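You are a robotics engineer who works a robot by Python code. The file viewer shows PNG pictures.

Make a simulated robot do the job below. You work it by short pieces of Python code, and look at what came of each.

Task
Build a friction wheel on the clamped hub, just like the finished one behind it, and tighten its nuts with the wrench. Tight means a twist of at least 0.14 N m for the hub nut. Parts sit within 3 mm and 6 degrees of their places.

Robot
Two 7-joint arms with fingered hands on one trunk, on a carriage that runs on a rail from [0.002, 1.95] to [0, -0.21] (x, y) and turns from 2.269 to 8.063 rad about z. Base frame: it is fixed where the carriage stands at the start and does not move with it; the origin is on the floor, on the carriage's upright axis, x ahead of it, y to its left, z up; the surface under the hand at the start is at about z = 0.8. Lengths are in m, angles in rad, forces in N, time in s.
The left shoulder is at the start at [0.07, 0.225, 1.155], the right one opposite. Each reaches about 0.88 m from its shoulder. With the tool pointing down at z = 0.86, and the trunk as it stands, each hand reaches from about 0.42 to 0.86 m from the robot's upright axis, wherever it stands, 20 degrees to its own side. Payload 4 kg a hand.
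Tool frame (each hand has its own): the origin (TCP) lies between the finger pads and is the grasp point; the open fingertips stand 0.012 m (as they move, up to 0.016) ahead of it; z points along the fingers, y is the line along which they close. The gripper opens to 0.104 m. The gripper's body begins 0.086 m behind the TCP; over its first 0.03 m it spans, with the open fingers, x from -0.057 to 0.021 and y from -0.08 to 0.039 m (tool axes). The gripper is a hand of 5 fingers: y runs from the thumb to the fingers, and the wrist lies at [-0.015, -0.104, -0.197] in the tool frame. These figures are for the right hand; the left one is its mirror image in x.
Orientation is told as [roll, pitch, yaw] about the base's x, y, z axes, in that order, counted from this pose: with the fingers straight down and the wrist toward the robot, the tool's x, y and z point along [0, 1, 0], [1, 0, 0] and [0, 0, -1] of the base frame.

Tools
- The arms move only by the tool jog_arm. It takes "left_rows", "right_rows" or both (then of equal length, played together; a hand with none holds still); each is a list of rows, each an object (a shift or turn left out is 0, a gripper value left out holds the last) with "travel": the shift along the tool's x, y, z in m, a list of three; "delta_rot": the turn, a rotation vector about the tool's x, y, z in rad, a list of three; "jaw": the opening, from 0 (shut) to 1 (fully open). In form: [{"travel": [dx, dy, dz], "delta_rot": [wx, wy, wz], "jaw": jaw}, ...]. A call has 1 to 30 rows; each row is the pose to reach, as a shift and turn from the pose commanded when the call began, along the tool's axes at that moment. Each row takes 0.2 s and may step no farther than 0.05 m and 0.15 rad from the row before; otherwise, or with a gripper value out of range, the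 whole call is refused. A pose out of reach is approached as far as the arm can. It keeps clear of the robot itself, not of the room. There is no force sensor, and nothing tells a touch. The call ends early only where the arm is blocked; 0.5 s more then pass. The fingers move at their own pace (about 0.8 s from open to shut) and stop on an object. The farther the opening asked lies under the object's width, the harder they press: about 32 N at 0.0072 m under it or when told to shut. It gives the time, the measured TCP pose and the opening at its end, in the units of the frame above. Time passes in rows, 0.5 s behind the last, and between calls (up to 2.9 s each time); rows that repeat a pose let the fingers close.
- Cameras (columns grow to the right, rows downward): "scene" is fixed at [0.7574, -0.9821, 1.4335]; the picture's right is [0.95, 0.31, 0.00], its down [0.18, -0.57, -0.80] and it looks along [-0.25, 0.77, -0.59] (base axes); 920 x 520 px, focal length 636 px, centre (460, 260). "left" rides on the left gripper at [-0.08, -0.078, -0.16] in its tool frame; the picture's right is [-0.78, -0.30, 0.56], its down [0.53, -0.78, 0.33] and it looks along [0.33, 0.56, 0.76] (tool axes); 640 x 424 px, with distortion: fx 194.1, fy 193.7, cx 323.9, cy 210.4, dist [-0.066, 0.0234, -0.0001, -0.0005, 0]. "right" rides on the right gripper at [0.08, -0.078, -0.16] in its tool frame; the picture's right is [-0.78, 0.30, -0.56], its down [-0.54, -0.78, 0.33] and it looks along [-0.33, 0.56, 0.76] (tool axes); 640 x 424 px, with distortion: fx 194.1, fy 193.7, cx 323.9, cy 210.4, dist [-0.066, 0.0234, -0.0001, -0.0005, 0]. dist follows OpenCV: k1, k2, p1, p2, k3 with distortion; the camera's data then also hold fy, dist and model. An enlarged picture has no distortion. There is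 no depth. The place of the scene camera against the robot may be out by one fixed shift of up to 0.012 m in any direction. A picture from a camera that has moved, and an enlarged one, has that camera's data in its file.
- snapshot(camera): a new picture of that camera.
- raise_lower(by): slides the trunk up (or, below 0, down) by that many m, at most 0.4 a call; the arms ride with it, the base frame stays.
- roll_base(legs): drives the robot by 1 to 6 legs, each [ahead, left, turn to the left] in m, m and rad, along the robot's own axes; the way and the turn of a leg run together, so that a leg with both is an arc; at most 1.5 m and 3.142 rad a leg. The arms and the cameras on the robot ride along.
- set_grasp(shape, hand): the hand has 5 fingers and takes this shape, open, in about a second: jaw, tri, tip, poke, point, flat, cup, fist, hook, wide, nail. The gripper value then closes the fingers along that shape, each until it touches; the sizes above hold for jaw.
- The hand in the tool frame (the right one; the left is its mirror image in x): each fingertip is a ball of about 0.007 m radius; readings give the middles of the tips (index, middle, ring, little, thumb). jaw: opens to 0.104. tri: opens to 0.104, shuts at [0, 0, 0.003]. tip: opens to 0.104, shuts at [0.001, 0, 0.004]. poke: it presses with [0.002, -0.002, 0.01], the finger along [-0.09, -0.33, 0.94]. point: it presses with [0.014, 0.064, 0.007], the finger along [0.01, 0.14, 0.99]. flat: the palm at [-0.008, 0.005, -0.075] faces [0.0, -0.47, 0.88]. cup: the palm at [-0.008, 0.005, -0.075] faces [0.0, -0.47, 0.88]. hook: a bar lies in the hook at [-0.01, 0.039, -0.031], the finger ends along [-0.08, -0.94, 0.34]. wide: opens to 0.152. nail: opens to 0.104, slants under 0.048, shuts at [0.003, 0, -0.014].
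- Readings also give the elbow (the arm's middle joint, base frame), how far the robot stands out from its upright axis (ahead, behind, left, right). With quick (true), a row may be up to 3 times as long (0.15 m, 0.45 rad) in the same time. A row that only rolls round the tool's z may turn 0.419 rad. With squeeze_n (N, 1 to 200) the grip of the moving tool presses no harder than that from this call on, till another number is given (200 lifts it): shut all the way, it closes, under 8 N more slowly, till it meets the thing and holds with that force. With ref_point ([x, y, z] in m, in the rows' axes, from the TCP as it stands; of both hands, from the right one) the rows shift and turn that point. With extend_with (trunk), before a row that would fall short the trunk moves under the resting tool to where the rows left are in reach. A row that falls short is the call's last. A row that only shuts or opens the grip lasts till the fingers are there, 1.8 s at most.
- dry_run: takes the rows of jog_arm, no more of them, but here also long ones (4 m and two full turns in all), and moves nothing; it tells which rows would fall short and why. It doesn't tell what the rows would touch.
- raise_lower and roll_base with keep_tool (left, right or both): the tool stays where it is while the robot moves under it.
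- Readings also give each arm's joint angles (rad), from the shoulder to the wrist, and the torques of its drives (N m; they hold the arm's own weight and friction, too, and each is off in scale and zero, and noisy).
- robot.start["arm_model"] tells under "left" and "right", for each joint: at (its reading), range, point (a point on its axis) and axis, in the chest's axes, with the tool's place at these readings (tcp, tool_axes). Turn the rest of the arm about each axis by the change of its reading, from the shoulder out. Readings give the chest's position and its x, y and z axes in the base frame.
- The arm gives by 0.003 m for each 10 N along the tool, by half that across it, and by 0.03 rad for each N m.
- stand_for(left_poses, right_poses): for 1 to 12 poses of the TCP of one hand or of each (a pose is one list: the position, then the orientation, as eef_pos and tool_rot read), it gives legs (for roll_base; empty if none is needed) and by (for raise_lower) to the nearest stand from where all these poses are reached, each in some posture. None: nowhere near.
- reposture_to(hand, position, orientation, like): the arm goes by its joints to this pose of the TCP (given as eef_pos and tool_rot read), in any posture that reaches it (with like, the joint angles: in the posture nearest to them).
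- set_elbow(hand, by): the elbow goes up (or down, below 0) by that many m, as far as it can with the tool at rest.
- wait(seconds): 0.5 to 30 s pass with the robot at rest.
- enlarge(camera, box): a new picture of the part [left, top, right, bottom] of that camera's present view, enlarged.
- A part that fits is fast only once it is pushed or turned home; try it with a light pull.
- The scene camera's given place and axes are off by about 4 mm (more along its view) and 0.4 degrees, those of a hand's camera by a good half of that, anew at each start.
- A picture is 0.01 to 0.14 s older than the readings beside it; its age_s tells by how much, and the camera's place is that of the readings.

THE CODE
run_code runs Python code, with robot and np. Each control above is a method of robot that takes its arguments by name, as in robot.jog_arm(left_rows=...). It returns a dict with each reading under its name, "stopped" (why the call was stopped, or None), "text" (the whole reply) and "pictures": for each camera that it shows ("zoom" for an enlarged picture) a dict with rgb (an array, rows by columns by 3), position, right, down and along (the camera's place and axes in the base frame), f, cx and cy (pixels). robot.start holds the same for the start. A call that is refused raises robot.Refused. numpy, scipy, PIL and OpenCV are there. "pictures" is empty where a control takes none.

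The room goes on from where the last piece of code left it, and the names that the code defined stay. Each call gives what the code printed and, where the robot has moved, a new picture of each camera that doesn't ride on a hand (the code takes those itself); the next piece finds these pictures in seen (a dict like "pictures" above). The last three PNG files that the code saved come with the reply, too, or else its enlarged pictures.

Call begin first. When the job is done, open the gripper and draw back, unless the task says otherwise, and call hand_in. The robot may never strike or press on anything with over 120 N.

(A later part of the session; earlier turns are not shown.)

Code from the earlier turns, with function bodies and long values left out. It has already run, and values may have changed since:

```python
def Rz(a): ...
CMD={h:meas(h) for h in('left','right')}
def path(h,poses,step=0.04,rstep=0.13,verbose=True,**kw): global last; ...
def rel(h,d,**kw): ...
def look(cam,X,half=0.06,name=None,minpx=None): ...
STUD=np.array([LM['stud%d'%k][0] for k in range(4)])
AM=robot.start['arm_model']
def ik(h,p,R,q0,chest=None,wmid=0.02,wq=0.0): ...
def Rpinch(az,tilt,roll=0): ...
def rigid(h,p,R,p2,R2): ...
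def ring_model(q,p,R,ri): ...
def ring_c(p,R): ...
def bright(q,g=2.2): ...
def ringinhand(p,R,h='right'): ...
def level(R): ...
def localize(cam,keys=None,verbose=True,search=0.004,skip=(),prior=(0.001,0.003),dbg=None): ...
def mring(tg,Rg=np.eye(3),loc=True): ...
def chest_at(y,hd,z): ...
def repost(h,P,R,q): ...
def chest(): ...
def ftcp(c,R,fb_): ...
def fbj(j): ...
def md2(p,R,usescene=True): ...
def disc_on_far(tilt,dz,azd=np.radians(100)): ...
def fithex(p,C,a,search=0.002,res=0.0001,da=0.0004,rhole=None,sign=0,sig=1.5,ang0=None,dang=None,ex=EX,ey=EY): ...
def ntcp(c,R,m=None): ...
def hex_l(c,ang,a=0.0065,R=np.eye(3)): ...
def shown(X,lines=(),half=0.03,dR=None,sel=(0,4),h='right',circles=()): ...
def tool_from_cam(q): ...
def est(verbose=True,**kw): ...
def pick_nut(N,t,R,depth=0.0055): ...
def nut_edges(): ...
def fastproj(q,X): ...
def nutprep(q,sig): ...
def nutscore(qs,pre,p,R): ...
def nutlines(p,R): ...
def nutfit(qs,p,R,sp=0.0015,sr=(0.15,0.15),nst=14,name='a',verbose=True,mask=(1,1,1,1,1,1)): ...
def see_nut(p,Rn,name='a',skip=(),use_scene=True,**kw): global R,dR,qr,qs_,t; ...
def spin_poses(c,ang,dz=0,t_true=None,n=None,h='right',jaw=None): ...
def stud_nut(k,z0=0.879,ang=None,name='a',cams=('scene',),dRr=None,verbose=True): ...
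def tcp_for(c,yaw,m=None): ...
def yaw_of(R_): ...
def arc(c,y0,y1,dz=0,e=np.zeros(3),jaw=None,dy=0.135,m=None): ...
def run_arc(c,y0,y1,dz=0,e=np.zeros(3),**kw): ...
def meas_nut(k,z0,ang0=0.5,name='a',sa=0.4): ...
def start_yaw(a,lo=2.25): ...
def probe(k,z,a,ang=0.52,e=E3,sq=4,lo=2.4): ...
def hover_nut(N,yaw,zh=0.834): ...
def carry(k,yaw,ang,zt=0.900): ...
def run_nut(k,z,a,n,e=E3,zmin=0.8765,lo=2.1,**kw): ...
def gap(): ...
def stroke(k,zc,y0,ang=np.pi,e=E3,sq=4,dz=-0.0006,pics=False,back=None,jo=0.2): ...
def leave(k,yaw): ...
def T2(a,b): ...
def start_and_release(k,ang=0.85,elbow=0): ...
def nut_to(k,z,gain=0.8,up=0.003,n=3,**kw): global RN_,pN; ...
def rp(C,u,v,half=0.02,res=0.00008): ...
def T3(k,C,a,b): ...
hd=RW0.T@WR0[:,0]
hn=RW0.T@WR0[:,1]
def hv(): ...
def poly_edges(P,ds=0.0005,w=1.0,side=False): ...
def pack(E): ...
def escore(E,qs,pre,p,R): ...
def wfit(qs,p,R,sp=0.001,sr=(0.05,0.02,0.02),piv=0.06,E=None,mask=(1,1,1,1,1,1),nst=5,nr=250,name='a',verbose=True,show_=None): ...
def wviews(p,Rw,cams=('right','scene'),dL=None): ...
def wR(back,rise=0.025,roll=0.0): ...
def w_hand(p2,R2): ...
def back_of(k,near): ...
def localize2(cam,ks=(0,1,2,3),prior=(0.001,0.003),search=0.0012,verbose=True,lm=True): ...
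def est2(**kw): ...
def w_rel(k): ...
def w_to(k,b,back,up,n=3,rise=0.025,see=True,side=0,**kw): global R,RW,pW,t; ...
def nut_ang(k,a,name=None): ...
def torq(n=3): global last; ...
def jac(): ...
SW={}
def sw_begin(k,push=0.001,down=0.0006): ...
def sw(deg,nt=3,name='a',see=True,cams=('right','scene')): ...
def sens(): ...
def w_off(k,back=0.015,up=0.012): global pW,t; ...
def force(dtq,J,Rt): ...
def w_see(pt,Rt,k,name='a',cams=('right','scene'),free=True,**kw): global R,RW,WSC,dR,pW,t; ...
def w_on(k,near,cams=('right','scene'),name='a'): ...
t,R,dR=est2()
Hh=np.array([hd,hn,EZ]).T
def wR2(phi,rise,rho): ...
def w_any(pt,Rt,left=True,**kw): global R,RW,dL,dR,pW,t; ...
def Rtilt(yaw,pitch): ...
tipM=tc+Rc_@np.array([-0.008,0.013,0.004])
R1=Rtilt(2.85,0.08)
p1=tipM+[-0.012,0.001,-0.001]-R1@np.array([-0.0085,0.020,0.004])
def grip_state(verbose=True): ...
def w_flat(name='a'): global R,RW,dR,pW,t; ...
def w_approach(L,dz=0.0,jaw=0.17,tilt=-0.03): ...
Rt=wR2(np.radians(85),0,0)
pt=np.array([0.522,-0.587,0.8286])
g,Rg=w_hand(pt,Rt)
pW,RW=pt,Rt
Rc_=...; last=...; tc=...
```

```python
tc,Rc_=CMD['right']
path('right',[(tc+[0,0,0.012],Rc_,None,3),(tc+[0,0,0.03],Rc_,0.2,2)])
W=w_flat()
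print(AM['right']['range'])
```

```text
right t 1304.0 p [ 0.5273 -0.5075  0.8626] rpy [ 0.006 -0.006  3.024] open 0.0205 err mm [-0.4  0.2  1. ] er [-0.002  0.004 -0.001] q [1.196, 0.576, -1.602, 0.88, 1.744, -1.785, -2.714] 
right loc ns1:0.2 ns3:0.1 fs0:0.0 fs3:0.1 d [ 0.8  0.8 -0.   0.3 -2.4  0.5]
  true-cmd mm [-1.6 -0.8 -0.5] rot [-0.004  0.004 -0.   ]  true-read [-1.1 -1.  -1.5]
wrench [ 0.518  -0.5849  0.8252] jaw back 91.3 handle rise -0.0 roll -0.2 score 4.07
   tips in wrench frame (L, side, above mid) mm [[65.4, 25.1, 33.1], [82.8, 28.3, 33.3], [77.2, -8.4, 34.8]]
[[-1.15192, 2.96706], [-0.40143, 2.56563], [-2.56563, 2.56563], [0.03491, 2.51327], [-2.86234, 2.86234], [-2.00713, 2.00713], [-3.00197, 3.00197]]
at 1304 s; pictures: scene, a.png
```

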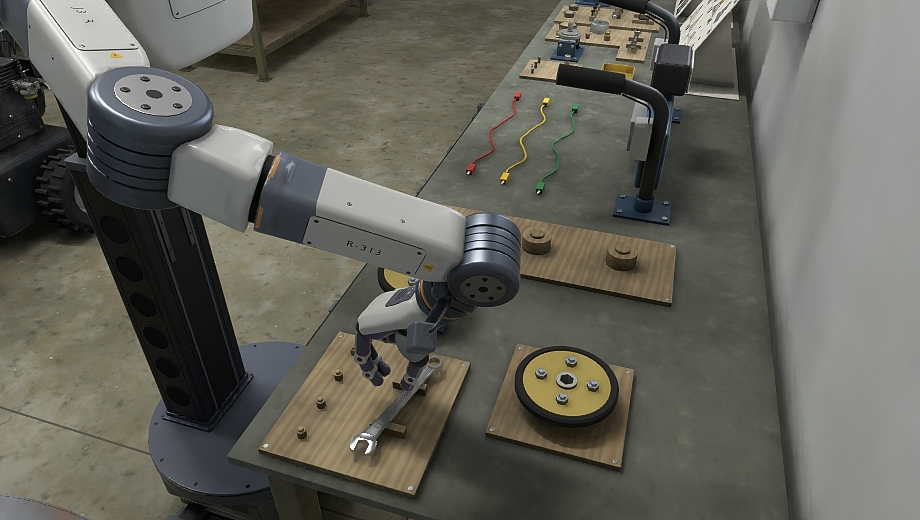

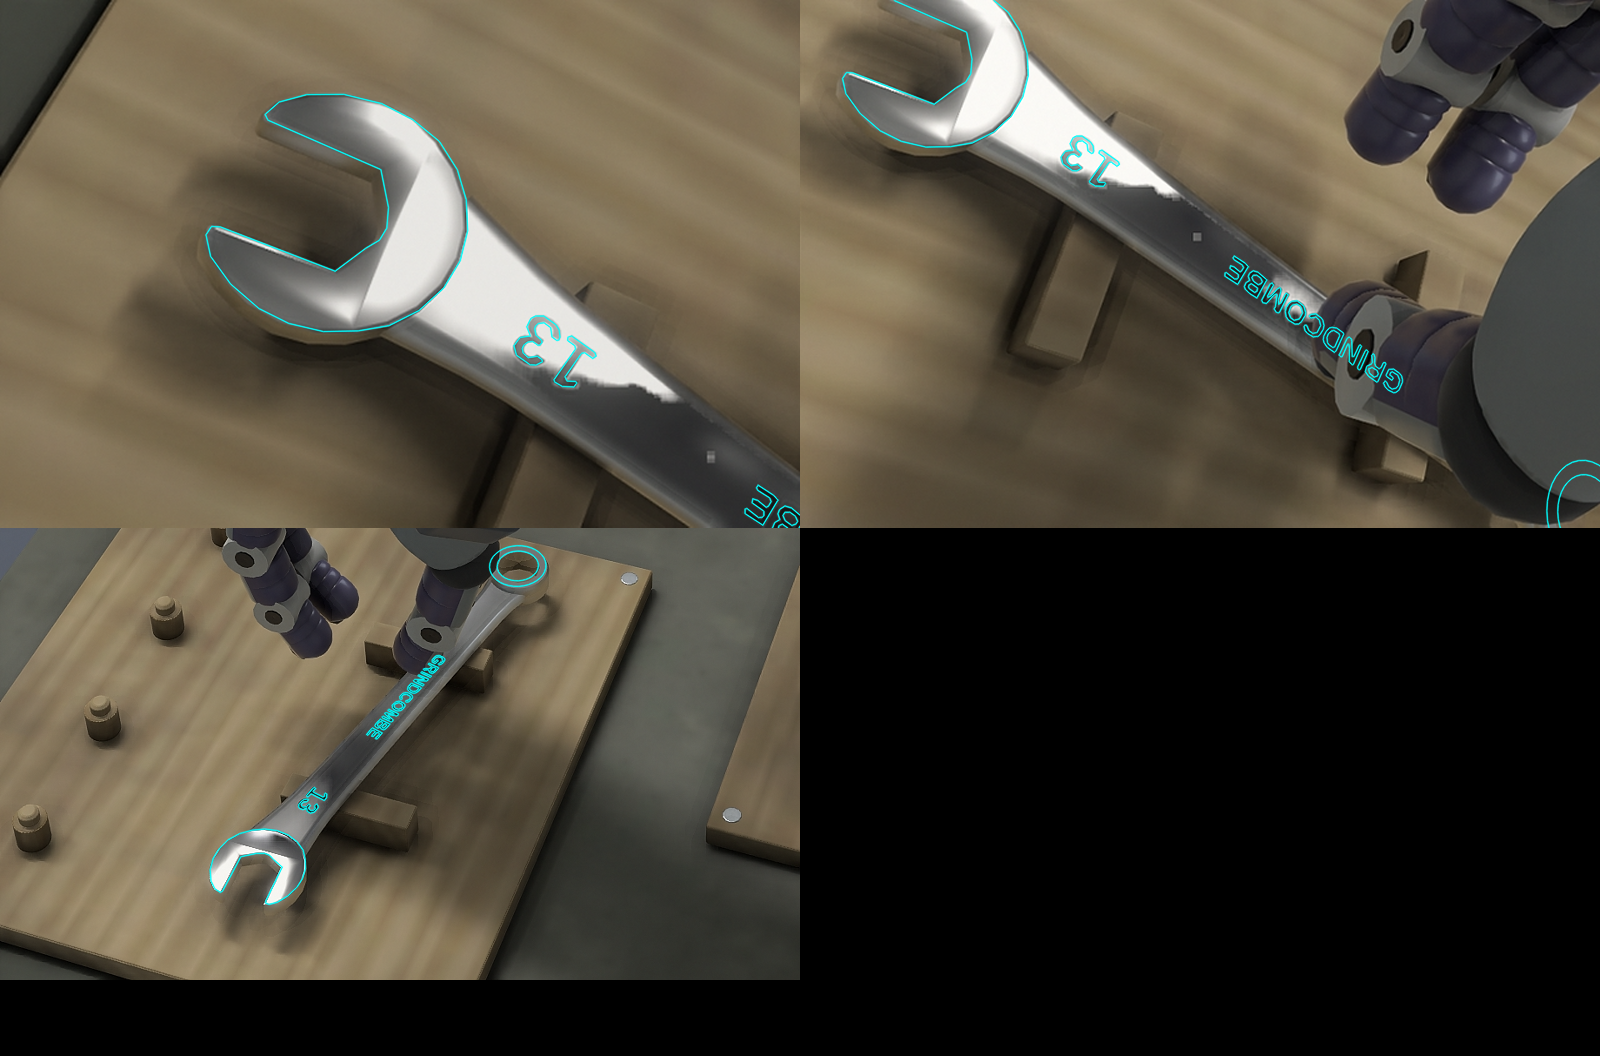

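```python
def hpose(k,phi,L=0.085,tilt=0.0):
    Rg=Rpinch(phi-np.pi/2,tilt);return np.r_[STUD[k][:2]+L*np.array([np.cos(phi),np.sin(phi)]),0.874],Rg
print(np.round(Rpinch(0,np.radians(40))-Rtilt(np.pi,np.radians(50)),3))
def chs(y,z,hd_=0): return (np.array([0.0,y,z]),Rz(hd_))
qs0=np.array(last['right_joint angles'])
def track_ik(poses,q,ch):
    out=[]
    for p,R_ in poses:
        q,e,m=ik('right',p,R_,q,ch,wmid=0.03,wq=0.004);out.append((q,e,m))
    return out
gpick=np.array([0.536,-0.504,0.822])
for (by,bz) in ((-0.19,1.296),(-0.19,1.40),(-0.19,1.2),(0.05,1.296)):
    ch=chs(by,bz);print('base y',by,'chest z',bz)
    o=track_ik([(gpick,Rtilt(2.91,th)) for th in np.linspace(0,np.pi/2,9)],qs0,chs(-0.19,1.296));qh=o[-1][0]
    if by==-0.19 and bz==1.296: print('pick tilt',[round(x[2],2) for x in o],np.round(o[5][0],2),np.round(qh,2))
    for k,phs in ((1,range(80,20,-15)),(1,range(80,170,15)),(0,range(90,260,15)),(3,range(90,265,15)),(2,range(80,-20,-15))):
        P=[hpose(k,np.radians(f)) for f in phs]
        o=track_ik([(gpick+[0,0,0.1],Rtilt(2.91,np.pi/2))]+P,qh,ch)[1:]
        print('  nut',k,' '.join('%d:%s'%(f,'%.2f'%m if e<0.01 else 'X') for f,(q,e,m) in zip(phs,o)))
```

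```text
[[ 0. -0.  0.]
 [ 0. -0.  0.]
 [ 0.  0. -0.]]
base y -0.19 chest z 1.296
pick tilt [np.float64(0.23), np.float64(0.43), np.float64(0.59), np.float64(0.76), np.float64(0.89), np.float64(0.8), np.float64(0.75), np.float64(0.75), np.float64(0.8)] [ 0.82  0.93 -1.43  1.71  0.7  -1.05 -1.9 ] [ 0.31  0.83 -1.11  1.71 -0.36 -0.96 -1.48]
  nut 1 80:0.52 65:0.36 50:0.26 35:0.20
  nut 1 80:0.52 95:0.71 110:0.58 125:0.51 140:0.50 155:0.55
  nut 0 90:0.63 105:0.51 120:0.44 135:0.42 150:0.46 165:0.56 180:0.70 195:0.87 210:0.74 225:0.53 240:0.35 255:0.19
  nut 3 90:0.64 105:0.53 120:0.47 135:0.47 150:0.54 165:0.66 180:0.82 195:0.88 210:0.65 225:0.44 240:0.24 255:X
  nut 2 80:0.60 65:0.44 50:0.33 35:0.26 20:0.05 5:X -10:X
base y -0.19 chest z 1.4
  nut 1 80:0.48 65:0.33 50:0.16 35:X
  nut 1 80:0.48 95:0.64 110:0.81 125:0.87 140:0.86 155:0.91
  nut 0 90:0.68 105:0.85 120:0.80 135:0.78 150:0.82 165:0.91 180:1.05 195:0.94 210:0.72 225:0.51 240:X 255:X
  nut 3 90:0.75 105:0.88 120:0.83 135:0.83 150:0.89 165:1.01 180:1.10 195:0.84 210:0.61 225:0.28 240:X 255:X
  nut 2 80:0.54 65:0.39 50:0.22 35:X 20:X 5:X -10:X
base y -0.19 chest z 1.2
  nut 1 80:0.39 65:0.30 50:0.19 35:0.07
  nut 1 80:0.39 95:0.46 110:0.33 125:0.25 140:0.23 155:0.29
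  nut 0 90:0.38 105:0.25 120:0.16 135:0.14 150:0.19 165:0.16 180:0.45 195:0.63 210:0.71 225:0.51 240:0.33 255:0.18
  nut 3 90:0.39 105:0.27 120:0.20 135:0.20 150:0.28 165:0.41 180:0.58 195:0.78 210:0.63 225:0.42 240:0.24 255:0.08
  nut 2 80:0.41 65:0.33 50:0.23 35:0.12 20:0.15 5:0.11 -10:X
base y 0.05 chest z 1.296
  nut 1 80:0.55 65:0.67 50:0.58 35:0.48
  nut 1 80:0.55 95:0.49 110:0.48 125:0.54 140:0.66 155:0.82
  nut 0 90:0.44 105:0.44 120:0.50 135:0.61 150:0.00 165:X 180:X 195:X 210:X 225:X 240:X 255:X
  nut 3 90:0.52 105:0.53 120:0.61 135:0.74 150:0.87 165:0.96 180:0.66 195:0.41 210:0.12 225:X 240:X 255:X
  nut 2 80:0.62 65:0.73 50:0.61 35:0.53 20:0.44 5:0.38 -10:X
at 1304 s; pictures: none, as the robot has not moved
```

```python
W=w_approach(0.075,dz=-0.002,jaw=0.2)
path('right',[(CMD['right'][0],CMD['right'][1],0.0,1),(CMD['right'][0],CMD['right'][1],None,1)],squeeze_n=8)
W=w_flat(None)
Rt=wR2(np.radians(89),0,0);pt=np.array([0.519,-0.590,0.8265])
g,Rg=w_hand(pt,Rt);tc,Rc_=CMD['right']
path('right',[(tc+[0,0,0.0015],Rc_,None,1),(g,Rg,None,5),(g-[0,0,0.0015],Rg,None,1)]);pW,RW=pt-[0,0,0.0015],Rt
W=w_flat()
```

```text
right t 1306.6 p [ 0.5341 -0.5116  0.8259] rpy [ 0.002 -0.032  2.911] open 0.0189 err mm [-1.2 -0.4 -0.4] er [-0.001  0.002 -0.   ] q [1.134, 0.461, -1.571, 0.599, 1.751, -1.773, -2.782] 
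right loc ns1:0.5 ns3:0.2 fs0:0.0 fs3:0.3 d [ 0.6 -0.5  0.1  0.3 -0.8  0.6]
  true-cmd mm [-2.  -0.3 -0.4] rot [-0.003  0.003  0.   ]  true-read [-0.8  0.1 -0. ]
wrench [ 0.5181 -0.585   0.8251] jaw back 91.3 handle rise 0.1 roll -0.3 score 3.96
   tips in wrench frame (L, side, above mid) mm [[66.1, 19.0, -1.9], [83.7, 20.2, -1.6], [75.2, -14.9, -1.9]]
right t 1308.2 p [ 0.5342 -0.5118  0.8257] rpy [ 0.002 -0.032  2.911] open 0.0087 err mm [-1.1 -0.6 -0.6] er [-0.001  0.002 -0.   ] q [1.134, 0.461, -1.571, 0.599, 1.751, -1.773, -2.782] 
right loc ns1:0.3 ns3:0.1 fs0:0.1 fs3:0.1 d [ 0.7 -0.6  0.2  0.3 -0.7  0.6]
  true-cmd mm [-2.  -0.4 -0.6] rot [-0.003  0.003  0.   ]  true-read [-0.9  0.2 -0. ]
wrench [ 0.5168 -0.5847  0.8249] jaw back 90.6 handle rise 0.6 roll -1.6 score 3.95
   tips in wrench frame (L, side, above mid) mm [[66.1, 13.5, -2.1], [82.9, 14.2, -1.8], [74.6, -10.3, -2.0]]
right t 1309.9 p [ 0.5202 -0.5139  0.8247] rpy [ 0.011 -0.061  3.135] open 0.0087 err mm [-0.5  0.7 -1. ] er [-0.002  0.003 -0.001] q [1.155, 0.483, -1.663, 0.721, 1.709, -1.792, -2.885] 
right loc ns1:0.0 ns3:0.0 d [-1.2 -0.6  0.1  2.  -2.   3.6]
  true-cmd mm [-2.3 -0.7 -0.1] rot [-0.004  0.004 -0.002]  true-read [-1.8 -1.4  1. ]
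wrench [ 0.518  -0.5903  0.8246] jaw back 103.0 handle rise 0.7 roll -0.2 score 4.10
   tips in wrench frame (L, side, above mid) mm [[66.0, 13.5, -2.0], [82.8, 14.3, -1.9], [74.7, -10.3, -2.1]]
at 1310 s; pictures: scene, a.png
```

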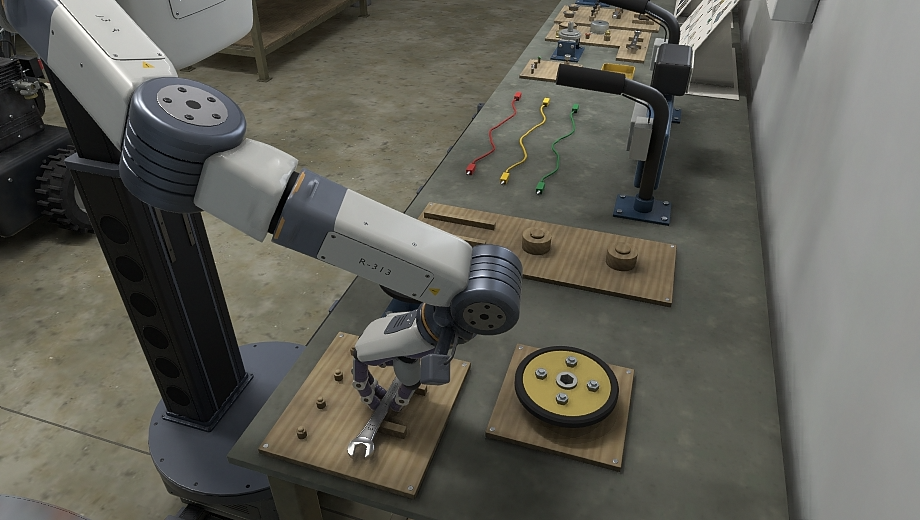

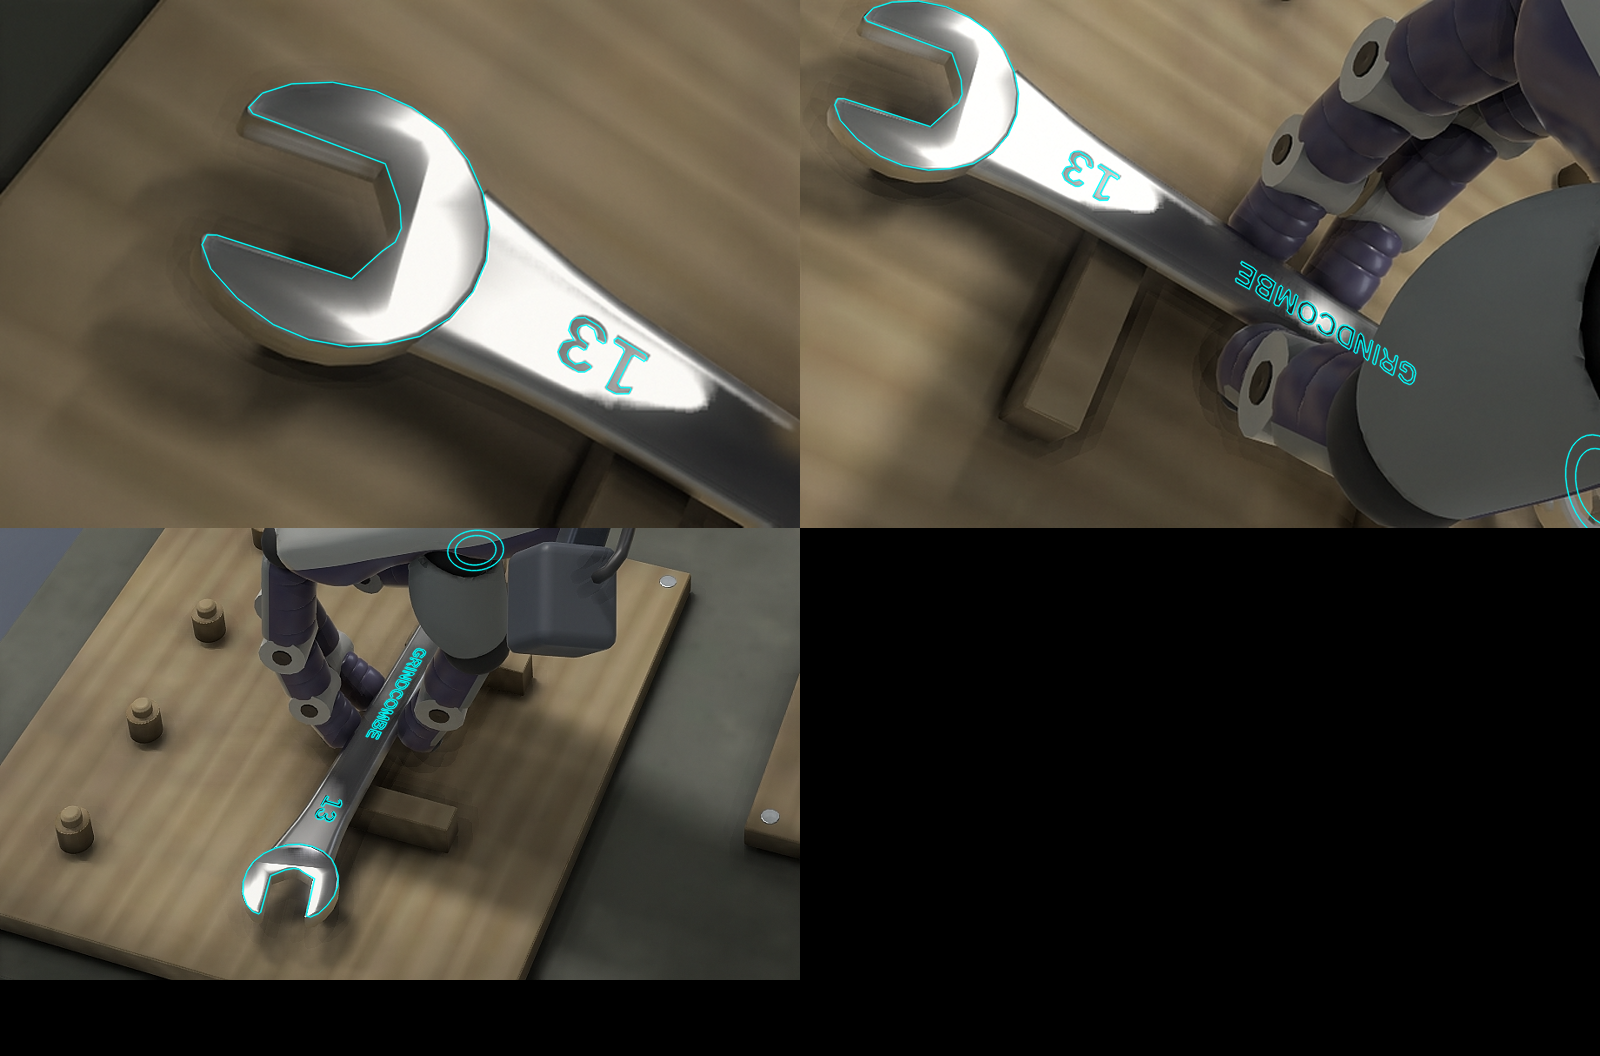

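```python
def in_tool():
    Rw=R.T@RW;print('   t %.0f in tool'%last['time'],np.round(R.T@(pW+RW@hd*0.075-t)*1000,1),'yaw %.1f pitch %.1f roll %.1f'%(np.degrees((Rw@hd)[1]),np.degrees(-(Rw@hd)[2]),np.degrees(-(Rw@hn)[2])))
import io,contextlib
def quiet(f,*a,**k):
    with contextlib.redirect_stdout(io.StringIO()): return f(*a,**k)
def stab(n=5):
    global last
    in_tool();rel('right',[0,0,0.005],n=2,verbose=False);globals()['pW']=pW+[0,0,0.005]
    for i in range(n+1):
        if i:
            tc,Rc_=CMD['right']
            path('right',[(tc+[0.004,0,0.002],Rz(-0.12)@Rc_,None,4),(tc,Rc_,None,4)]*3,verbose=False)
            last=robot.wait(seconds=5)
        quiet(w_flat);in_tool();W=grip_state()
        if abs(((R.T@RW)@hn)[2]-r0[0])>0.14: print('rolled');break
r0=[((R.T@RW)@hn)[2]]
stab(5)
```

```text
t 1310 in tool [ 0.  -1.5 -1.5] yaw -1.0 pitch 1.6 roll -3.8
   t 1311 in tool [-0.2 -1.7 -1.8] yaw 0.2 pitch 2.9 roll -3.3
   tips in wrench frame (L, side, above mid) mm [[66.0, 13.8, -2.1], [82.8, 14.3, -2.5], [75.3, -10.2, -3.3]]
   t 1321 in tool [ 0.  -2.1 -1.6] yaw -0.0 pitch 3.2 roll -2.1
   tips in wrench frame (L, side, above mid) mm [[65.7, 13.6, -2.0], [83.8, 13.6, -2.6], [74.5, -9.1, -2.9]]
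   t 1331 in tool [-0.1 -2.3 -1.7] yaw 0.7 pitch 3.7 roll -1.9
   tips in wrench frame (L, side, above mid) mm [[65.8, 13.8, -2.0], [83.8, 13.5, -2.8], [74.3, -9.0, -2.8]]
   t 1341 in tool [-0.1 -2.5 -1.5] yaw 0.7 pitch 4.4 roll -1.1
   tips in wrench frame (L, side, above mid) mm [[65.5, 13.3, -1.9], [83.8, 13.7, -2.9], [74.7, -10.9, -2.1]]
   t 1351 in tool [ 0.1 -2.6 -1.8] yaw 0.8 pitch 4.9 roll -0.9
   tips in wrench frame (L, side, above mid) mm [[65.6, 13.4, -2.2], [83.9, 13.8, -3.3], [74.8, -10.7, -2.3]]
   t 1361 in tool [ 0.1 -2.7 -1.9] yaw 0.8 pitch 5.5 roll -0.6
   tips in wrench frame (L, side, above mid) mm [[65.6, 13.4, -2.2], [83.9, 13.8, -3.6], [74.8, -10.7, -2.4]]
at 1361 s; pictures: scene, a.png
```

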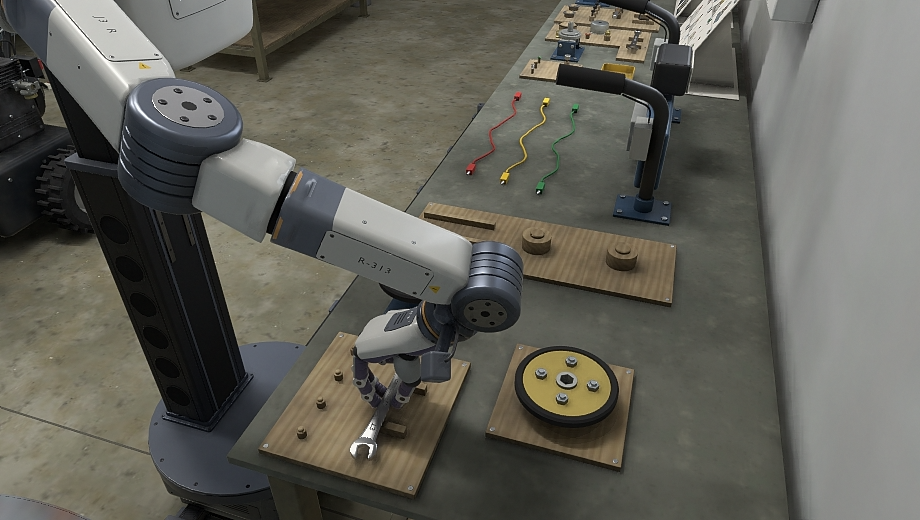

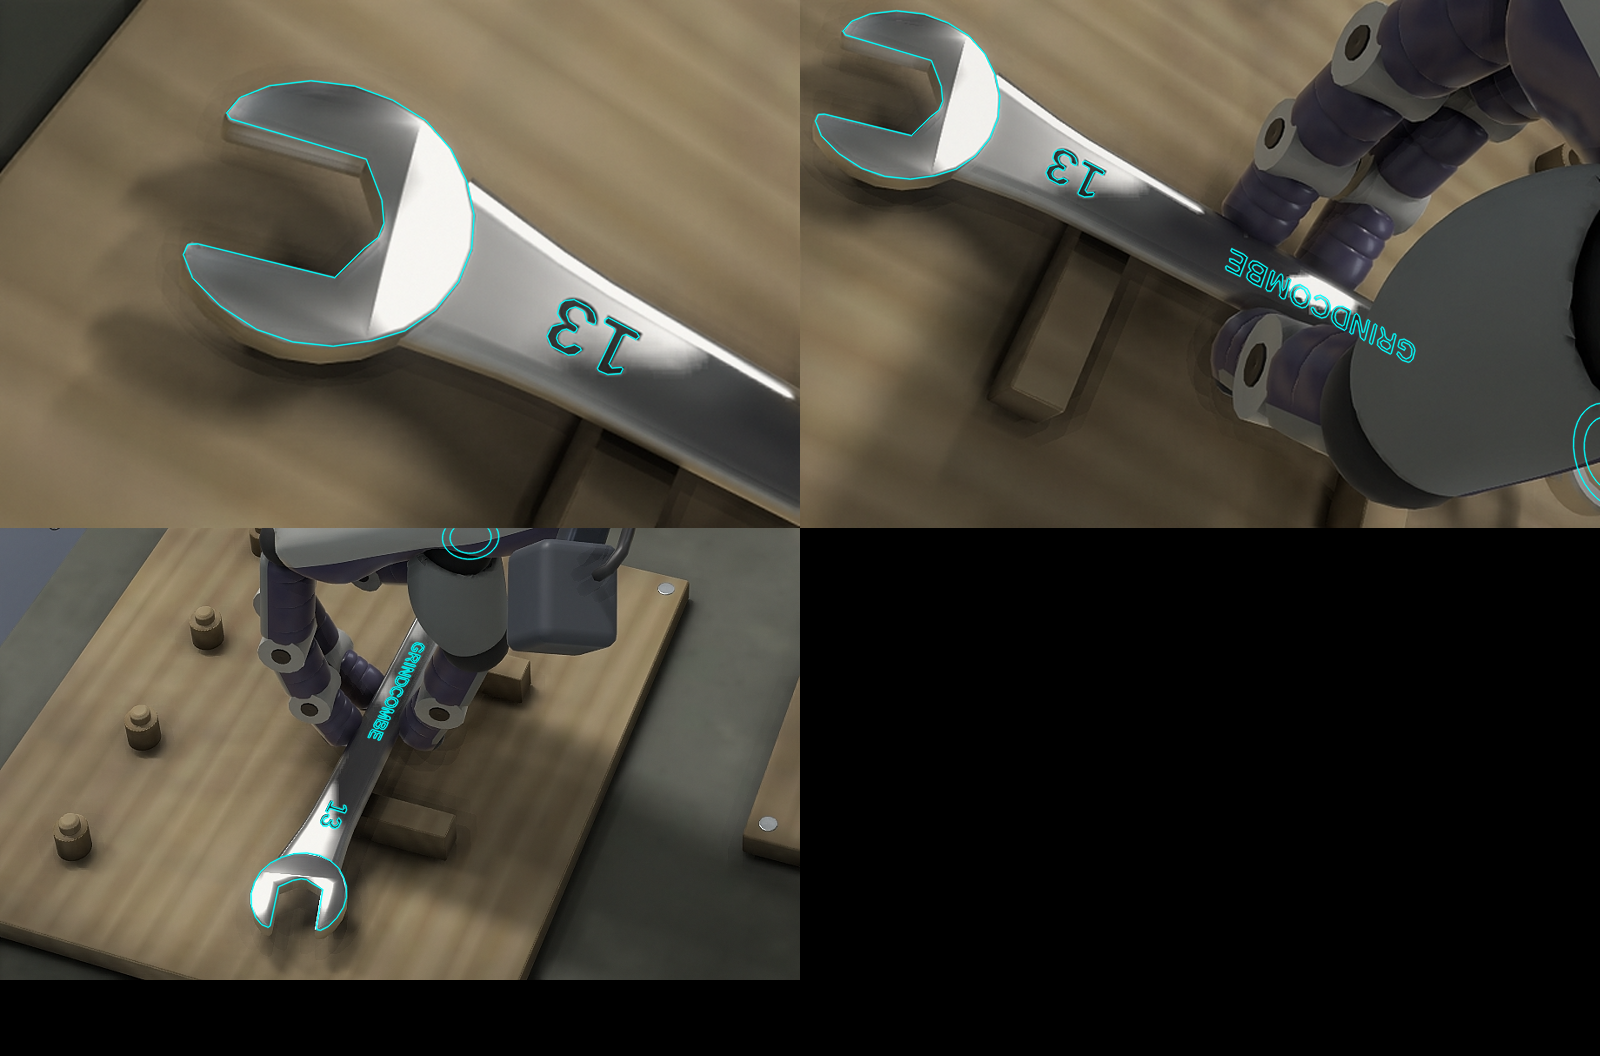

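```python
def w_down(pt=(0.521,-0.586),phi=86):
    """from a measured pose above the rests: level, lower, open"""
    global pW,RW
    Rt=wR2(np.radians(phi),0,0);p_=np.r_[pt,0.8252]
    g,Rg=w_hand(p_,Rt)
    path('right',[(g+[0,0,0.004],Rg,None,4),(g,Rg,None,3),(g,Rg,0.2,1)],verbose=False);pW,RW=p_,Rt
    return quiet(w_flat)
def w_grab(L=0.0725,dz=-0.002,tilt=-0.11,sq=8,side=0.0):
    global pW,RW
    for it in range(3):
        hw=RW@hd;phi=np.arctan2(hw[1],hw[0]);Rg=Rtilt(phi+np.pi/2,tilt)
        c=np.r_[(pW+hw*L)[:2],pW[2]*0.5+0.8249*0.5-0.0026+dz];tc,Rc_=CMD['right']
        g=c-Rg@np.array([-0.0004,-0.001,0.0037])+(tc-t)
        P=[(g+[0,0,0.002],Rg,None,3),(g,Rg,None,2)]
        if tc[2]>g[2]+0.006: P=[(np.r_[g[:2],tc[2]],Rg,0.22,3)]+P
        path('right',P,verbose=False);quiet(w_flat);W=grip_state()
        if abs((W[:2,2].mean()+W[2,2])/2-dz)<0.0006 and abs(W[2,0]-L)<0.0012: break
    tc,Rc_=CMD['right'];path('right',[(tc,Rc_,0.0,1),(tc,Rc_,None,1)],squeeze_n=sq,verbose=False)
    quiet(w_flat);return grip_state()
w_down();W=w_grab()
r0=[((R.T@RW)@hn)[2]];stab(4)
```

```text
tips in wrench frame (L, side, above mid) mm [[64.1, 18.6, -0.2], [82.1, 19.3, -1.1], [73.1, -18.1, -3.3]]
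   tips in wrench frame (L, side, above mid) mm [[63.3, 14.2, -2.3], [81.4, 13.2, -1.2], [73.7, -10.2, -2.0]]
   t 1367 in tool [-1.9 -3.  -1.9] yaw -0.2 pitch 0.3 roll -6.1
   t 1368 in tool [-1.8 -3.1 -1.7] yaw -0.5 pitch 1.3 roll -6.3
   tips in wrench frame (L, side, above mid) mm [[63.2, 14.1, -1.8], [81.4, 13.3, -1.0], [73.8, -10.1, -1.8]]
   t 1378 in tool [-1.8 -3.1 -1.7] yaw -0.6 pitch 1.4 roll -6.4
   tips in wrench frame (L, side, above mid) mm [[63.3, 14.2, -1.8], [81.4, 13.3, -1.0], [71.8, -10.9, -2.0]]
   t 1388 in tool [-1.7 -3.1 -1.6] yaw -1.2 pitch 1.8 roll -5.9
   tips in wrench frame (L, side, above mid) mm [[63.1, 14.0, -1.7], [81.3, 13.4, -1.1], [72.0, -10.9, -1.8]]
   t 1398 in tool [-1.7 -3.2 -1.7] yaw -1.1 pitch 1.8 roll -6.0
   tips in wrench frame (L, side, above mid) mm [[63.2, 14.1, -1.8], [81.3, 13.5, -1.1], [72.0, -10.9, -1.8]]
   t 1408 in tool [-2.  -2.8 -1.1] yaw -0.4 pitch 0.9 roll -6.3
   tips in wrench frame (L, side, above mid) mm [[63.1, 13.8, -1.3], [81.9, 14.5, -0.4], [73.1, -9.5, -2.4]]
at 1408 s; pictures: scene, a.png
```

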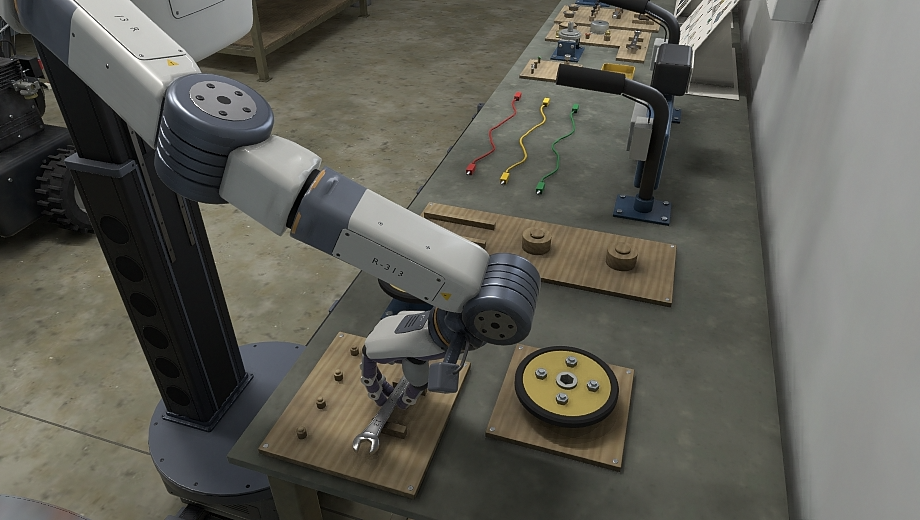

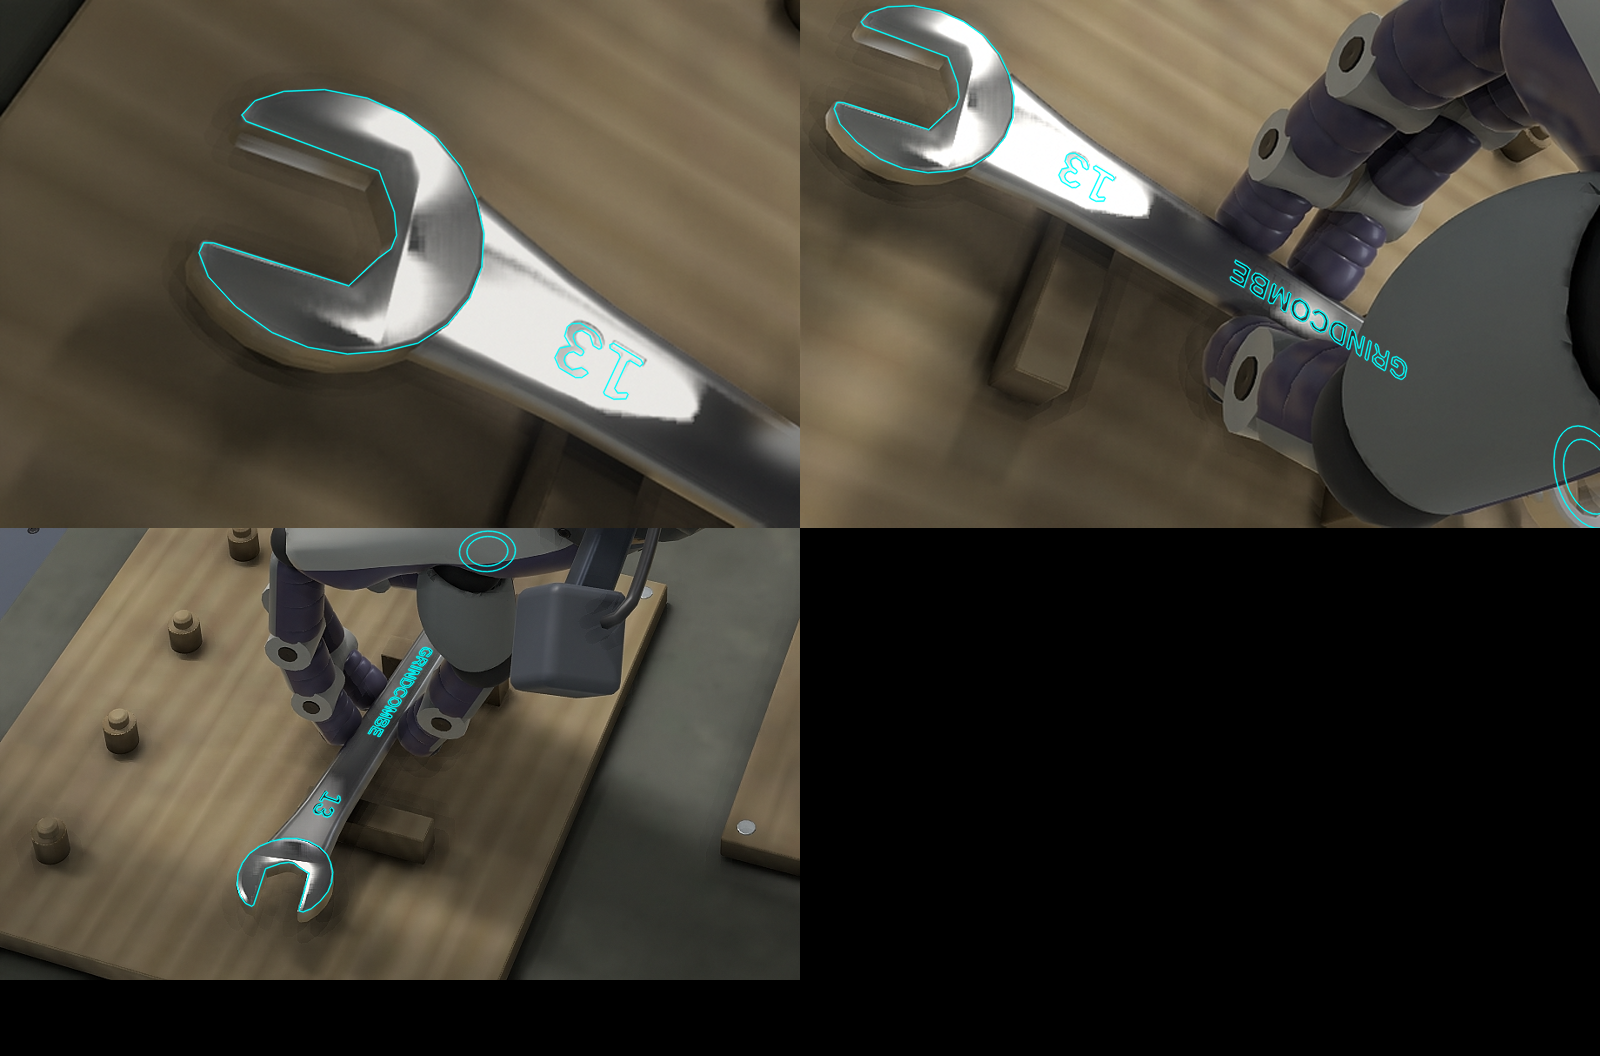

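```python
_w_see=w_see
def w_see(*a,**k):
    r=quiet(_w_see,*a,**k);Rw=R.T@RW;d,da=r
    print('   t %.0f jaw back %.1f side %.1f up %.1f ang %.1f | rise %.1f roll %.1f | grip z %.1f yaw %.1f pitch %.1f roll %.1f sc %.2f'%(last['time'],*(d*1000),np.degrees(da),np.degrees((RW@hd)[2]),np.degrees((RW@hn)[2]),(R.T@(pW+RW@hd*0.0725-t))[2]*1000,np.degrees((Rw@hd)[1]),np.degrees(-(Rw@hd)[2]),np.degrees(-(Rw@hn)[2]),WSC))
    return r
def w_lift(z):
    global t,pW
    tc,Rc_=CMD['right'];up=z-pW[2];ok=path('right',[(tc+[0,0,up],Rc_,None,max(2,int(up/0.015)))],verbose=False);t=t+[0,0,up];pW=pW+[0,0,up];return ok
def w_carry(k,near,z=0.905):
    b=back_of(k,np.radians(near));w_lift(z)
    b0=np.arctan2(RW[1,0],RW[0,0]);db=abs((b-b0+np.pi)%(2*np.pi)-np.pi)
    quiet(w_to,k,b,0.017,z-0.8752,n=max(12,int(db/0.09)),see=False)
w_carry(1,75)
print(w_on(1,75))
```

```text
insert at 75.1
right t 1414.0 p [ 0.5285 -0.1978  0.8939] rpy [-0.01  -0.104  2.64 ] open 0.0098 err mm [0.3 0.  0.1] er [-0.001  0.    -0.003] q [1.185, 0.08, -1.464, 0.719, 1.943, -1.653, -2.037] 
   t 1414 jaw back 17.5 side -0.6 up 12.3 ang -0.7 | rise 4.1 roll 1.5 | grip z -1.0 yaw -0.9 pitch 3.7 roll -4.4 sc 1.01
right t 1415.2 p [ 0.5264 -0.1997  0.8815] rpy [ 0.039 -0.086  2.652] open 0.0098 err mm [0.5 0.6 2.4] er [0.003 0.007 0.001] q [1.176, 0.037, -1.489, 0.651, 1.911, -1.669, -2.051] 
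   t 1415 jaw back 13.8 side -2.2 up 5.8 ang 2.3 | rise -2.2 roll -0.4 | grip z -0.7 yaw 0.8 pitch -0.0 roll -5.2 sc 1.16
right t 1416.1 p [ 0.5262 -0.1996  0.8799] rpy [-0.029 -0.091  2.611] open 0.0098 err mm [-0.2  1.   0.7] er [ 0.006  0.003 -0.006] q [1.168, 0.11, -1.487, 0.757, 1.951, -1.59, -2.032] 
   t 1416 jaw back 14.1 side -1.2 up 5.0 ang 0.3 | rise -0.9 roll -0.2 | grip z -1.0 yaw 1.1 pitch -2.6 roll -5.3 sc 1.20
right t 1417.1 p [ 0.5263 -0.1988  0.878 ] rpy [-0.068 -0.091  2.612] open 0.0098 err mm [ 0.6  1.5 -0.4] er [ 0.002  0.001 -0.002] q [1.155, 0.14, -1.471, 0.803, 1.951, -1.56, -2.042] 
   t 1417 jaw back 14.4 side 0.3 up 0.5 ang -0.1 | rise 1.0 roll -0.2 | grip z -1.0 yaw 0.8 pitch -2.9 roll -5.4 sc 1.16
right t 1418.7 p [ 0.523  -0.2125  0.8792] rpy [-0.075 -0.098  2.613] open 0.0103 err mm [0.7 1.2 0.4] er [ 0.004  0.004 -0.004] q [1.147, 0.187, -1.461, 0.855, 1.95, -1.562, -2.039] 
   t 1419 jaw back 1.8 side 0.4 up -0.8 ang -0.5 | rise 2.4 roll 1.2 | grip z -0.0 yaw 0.5 pitch -1.8 roll -4.3 sc 1.02
True
at 1419 s; pictures: scene, a.png
```

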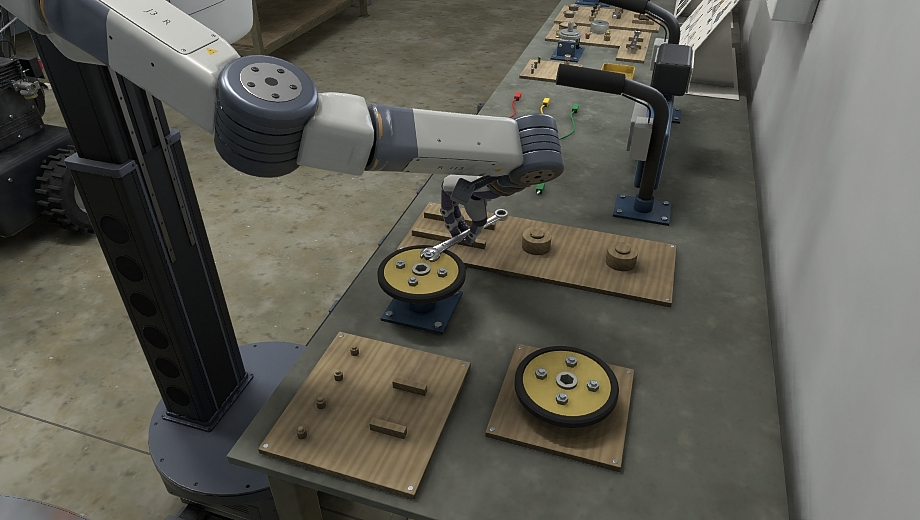

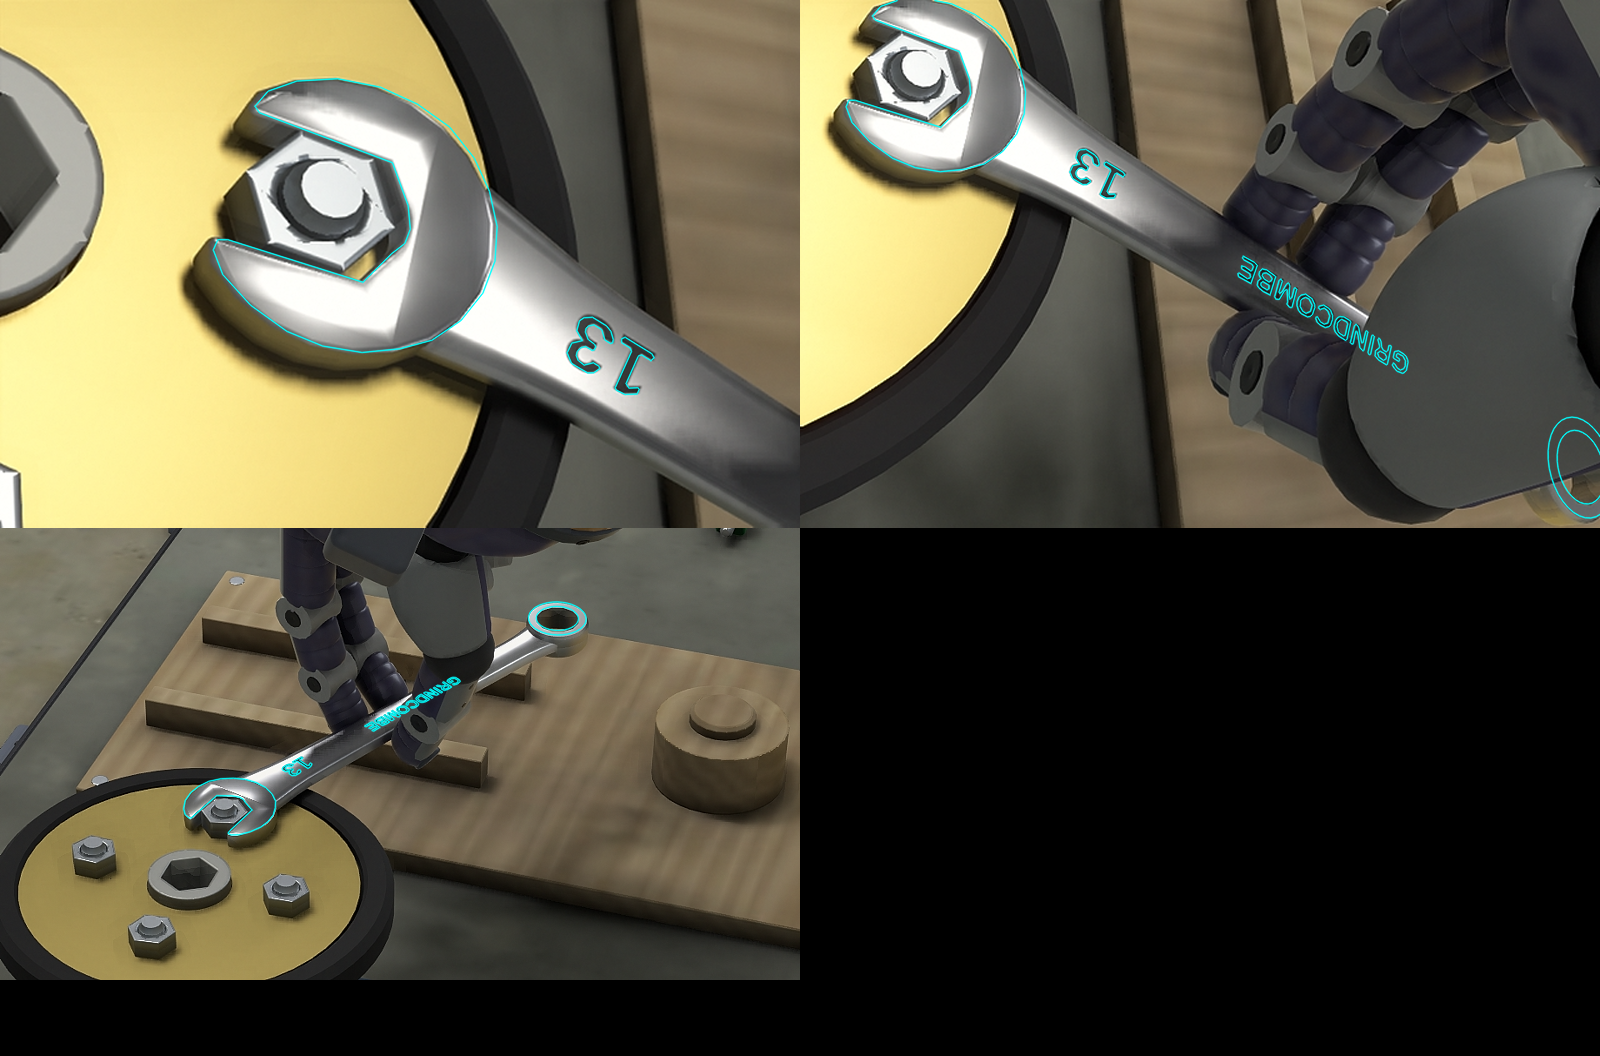

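```python
_est2=est2
def swing(degs,nt=2,lim=1.8,**kw):
    for dg in degs:
        sw(dg,nt=nt,**kw);r_=SW['log'][-1]
        if dg-r_['wrench']>lim: print('lagging');break
sw_begin(1,push=0.0006,down=0)
swing([4,12,20,28,36,44,52,60])
```

```text
t 1421 jaw back 0.7 side -0.1 up -0.4 ang -3.6 | rise 2.1 roll 0.3 | grip z -0.9 yaw 1.2 pitch -2.1 roll -5.4 sc 1.09
== cmd 4.0 hand 3.9 wrench 3.2 nut 4.3 tq [18.35 -0.59  6.66  1.67  1.02 -0.34  0.07] sd [0.28 0.4  0.12 0.1  0.01 0.06 0.02] tips [  9.9  11.2 -12.8] lag mm 0.8
   t 1424 jaw back 0.6 side -0.1 up -0.7 ang -11.8 | rise 2.6 roll -0.5 | grip z -1.4 yaw 1.5 pitch -1.6 roll -5.6 sc 1.08
== cmd 12.0 hand 12.3 wrench 11.3 nut 10.5 tq [18.46  0.16  7.05  1.54  0.96 -0.33  0.03] sd [0.59 0.33 0.34 0.38 0.05 0.04 0.01] tips [  9.9  11.2 -12.6] lag mm 0.6
   t 1427 jaw back 0.7 side -0.3 up -0.6 ang -19.9 | rise 2.4 roll 0.5 | grip z -0.8 yaw 1.2 pitch -1.9 roll -4.7 sc 1.01
== cmd 20.0 hand 20.1 wrench 19.5 nut 17.5 tq [18.03  0.33  7.05  1.58  0.9  -0.31  0.08] sd [0.25 0.34 0.09 0.25 0.04 0.03 0.03] tips [  9.9  11.2 -12.6] lag mm 0.5
   t 1430 jaw back 0.5 side -0.4 up -0.6 ang -27.7 | rise 2.4 roll 0.4 | grip z -1.6 yaw 1.3 pitch -1.8 roll -4.7 sc 0.98
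== cmd 28.0 hand 28.0 wrench 27.2 nut 25.4 tq [17.63  1.17  7.04  1.57  0.84 -0.45  0.09] sd [0.17 0.14 0.19 0.12 0.   0.04 0.02] tips [ 10.4  11.1 -12.6] lag mm 0.6
   t 1433 jaw back 0.7 side 0.7 up -0.9 ang 24.0 | rise 2.1 roll 0.9 | grip z -0.3 yaw 0.8 pitch -2.0 roll -4.2 sc 0.99
== cmd 36.0 hand 35.9 wrench 35.6 nut 33.1 tq [16.7   1.66  7.21  1.86  0.87 -0.51  0.11] sd [0.03 0.26 0.17 0.19 0.02 0.06 0.03] tips [ 11.3  10.9 -12.6] lag mm 0.2
   t 1436 jaw back 0.8 side 0.4 up -0.7 ang 16.6 | rise 2.2 roll 0.2 | grip z -0.6 yaw 1.2 pitch -2.0 roll -4.9 sc 1.05
== cmd 44.0 hand 43.7 wrench 43.0 nut 40.1 tq [17.08  1.64  7.82  1.42  0.81 -0.14  0.05] sd [0.12 0.05 0.1  0.21 0.04 0.06 0.01] tips [ 11.3  10.9 -12.6] lag mm 0.8
   t 1439 jaw back 0.7 side 0.2 up -0.8 ang 7.6 | rise 2.8 roll 0.2 | grip z -1.0 yaw 0.7 pitch -1.3 roll -5.0 sc 1.08
== cmd 52.0 hand 52.1 wrench 52.0 nut 50.3 tq [15.79  2.1   7.53  2.42  0.89 -0.29  0.1 ] sd [0.15 0.04 0.11 0.11 0.03 0.01 0.03] tips [ 11.3  11.7 -12.6] lag mm -0.2
   t 1442 jaw back 0.8 side 0.2 up -0.8 ang 0.4 | rise 2.6 roll 0.1 | grip z -0.5 yaw 1.5 pitch -1.3 roll -5.2 sc 1.05
== cmd 60.0 hand 60.1 wrench 59.1 nut 57.1 tq [16.08  2.57  7.86  2.34  0.78  0.01  0.09] sd [0.13 0.37 0.15 0.1  0.04 0.02 0.02] tips [ 11.3  10.6 -12.6] lag mm 0.6
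at 1441 s; pictures: scene, a.png
```

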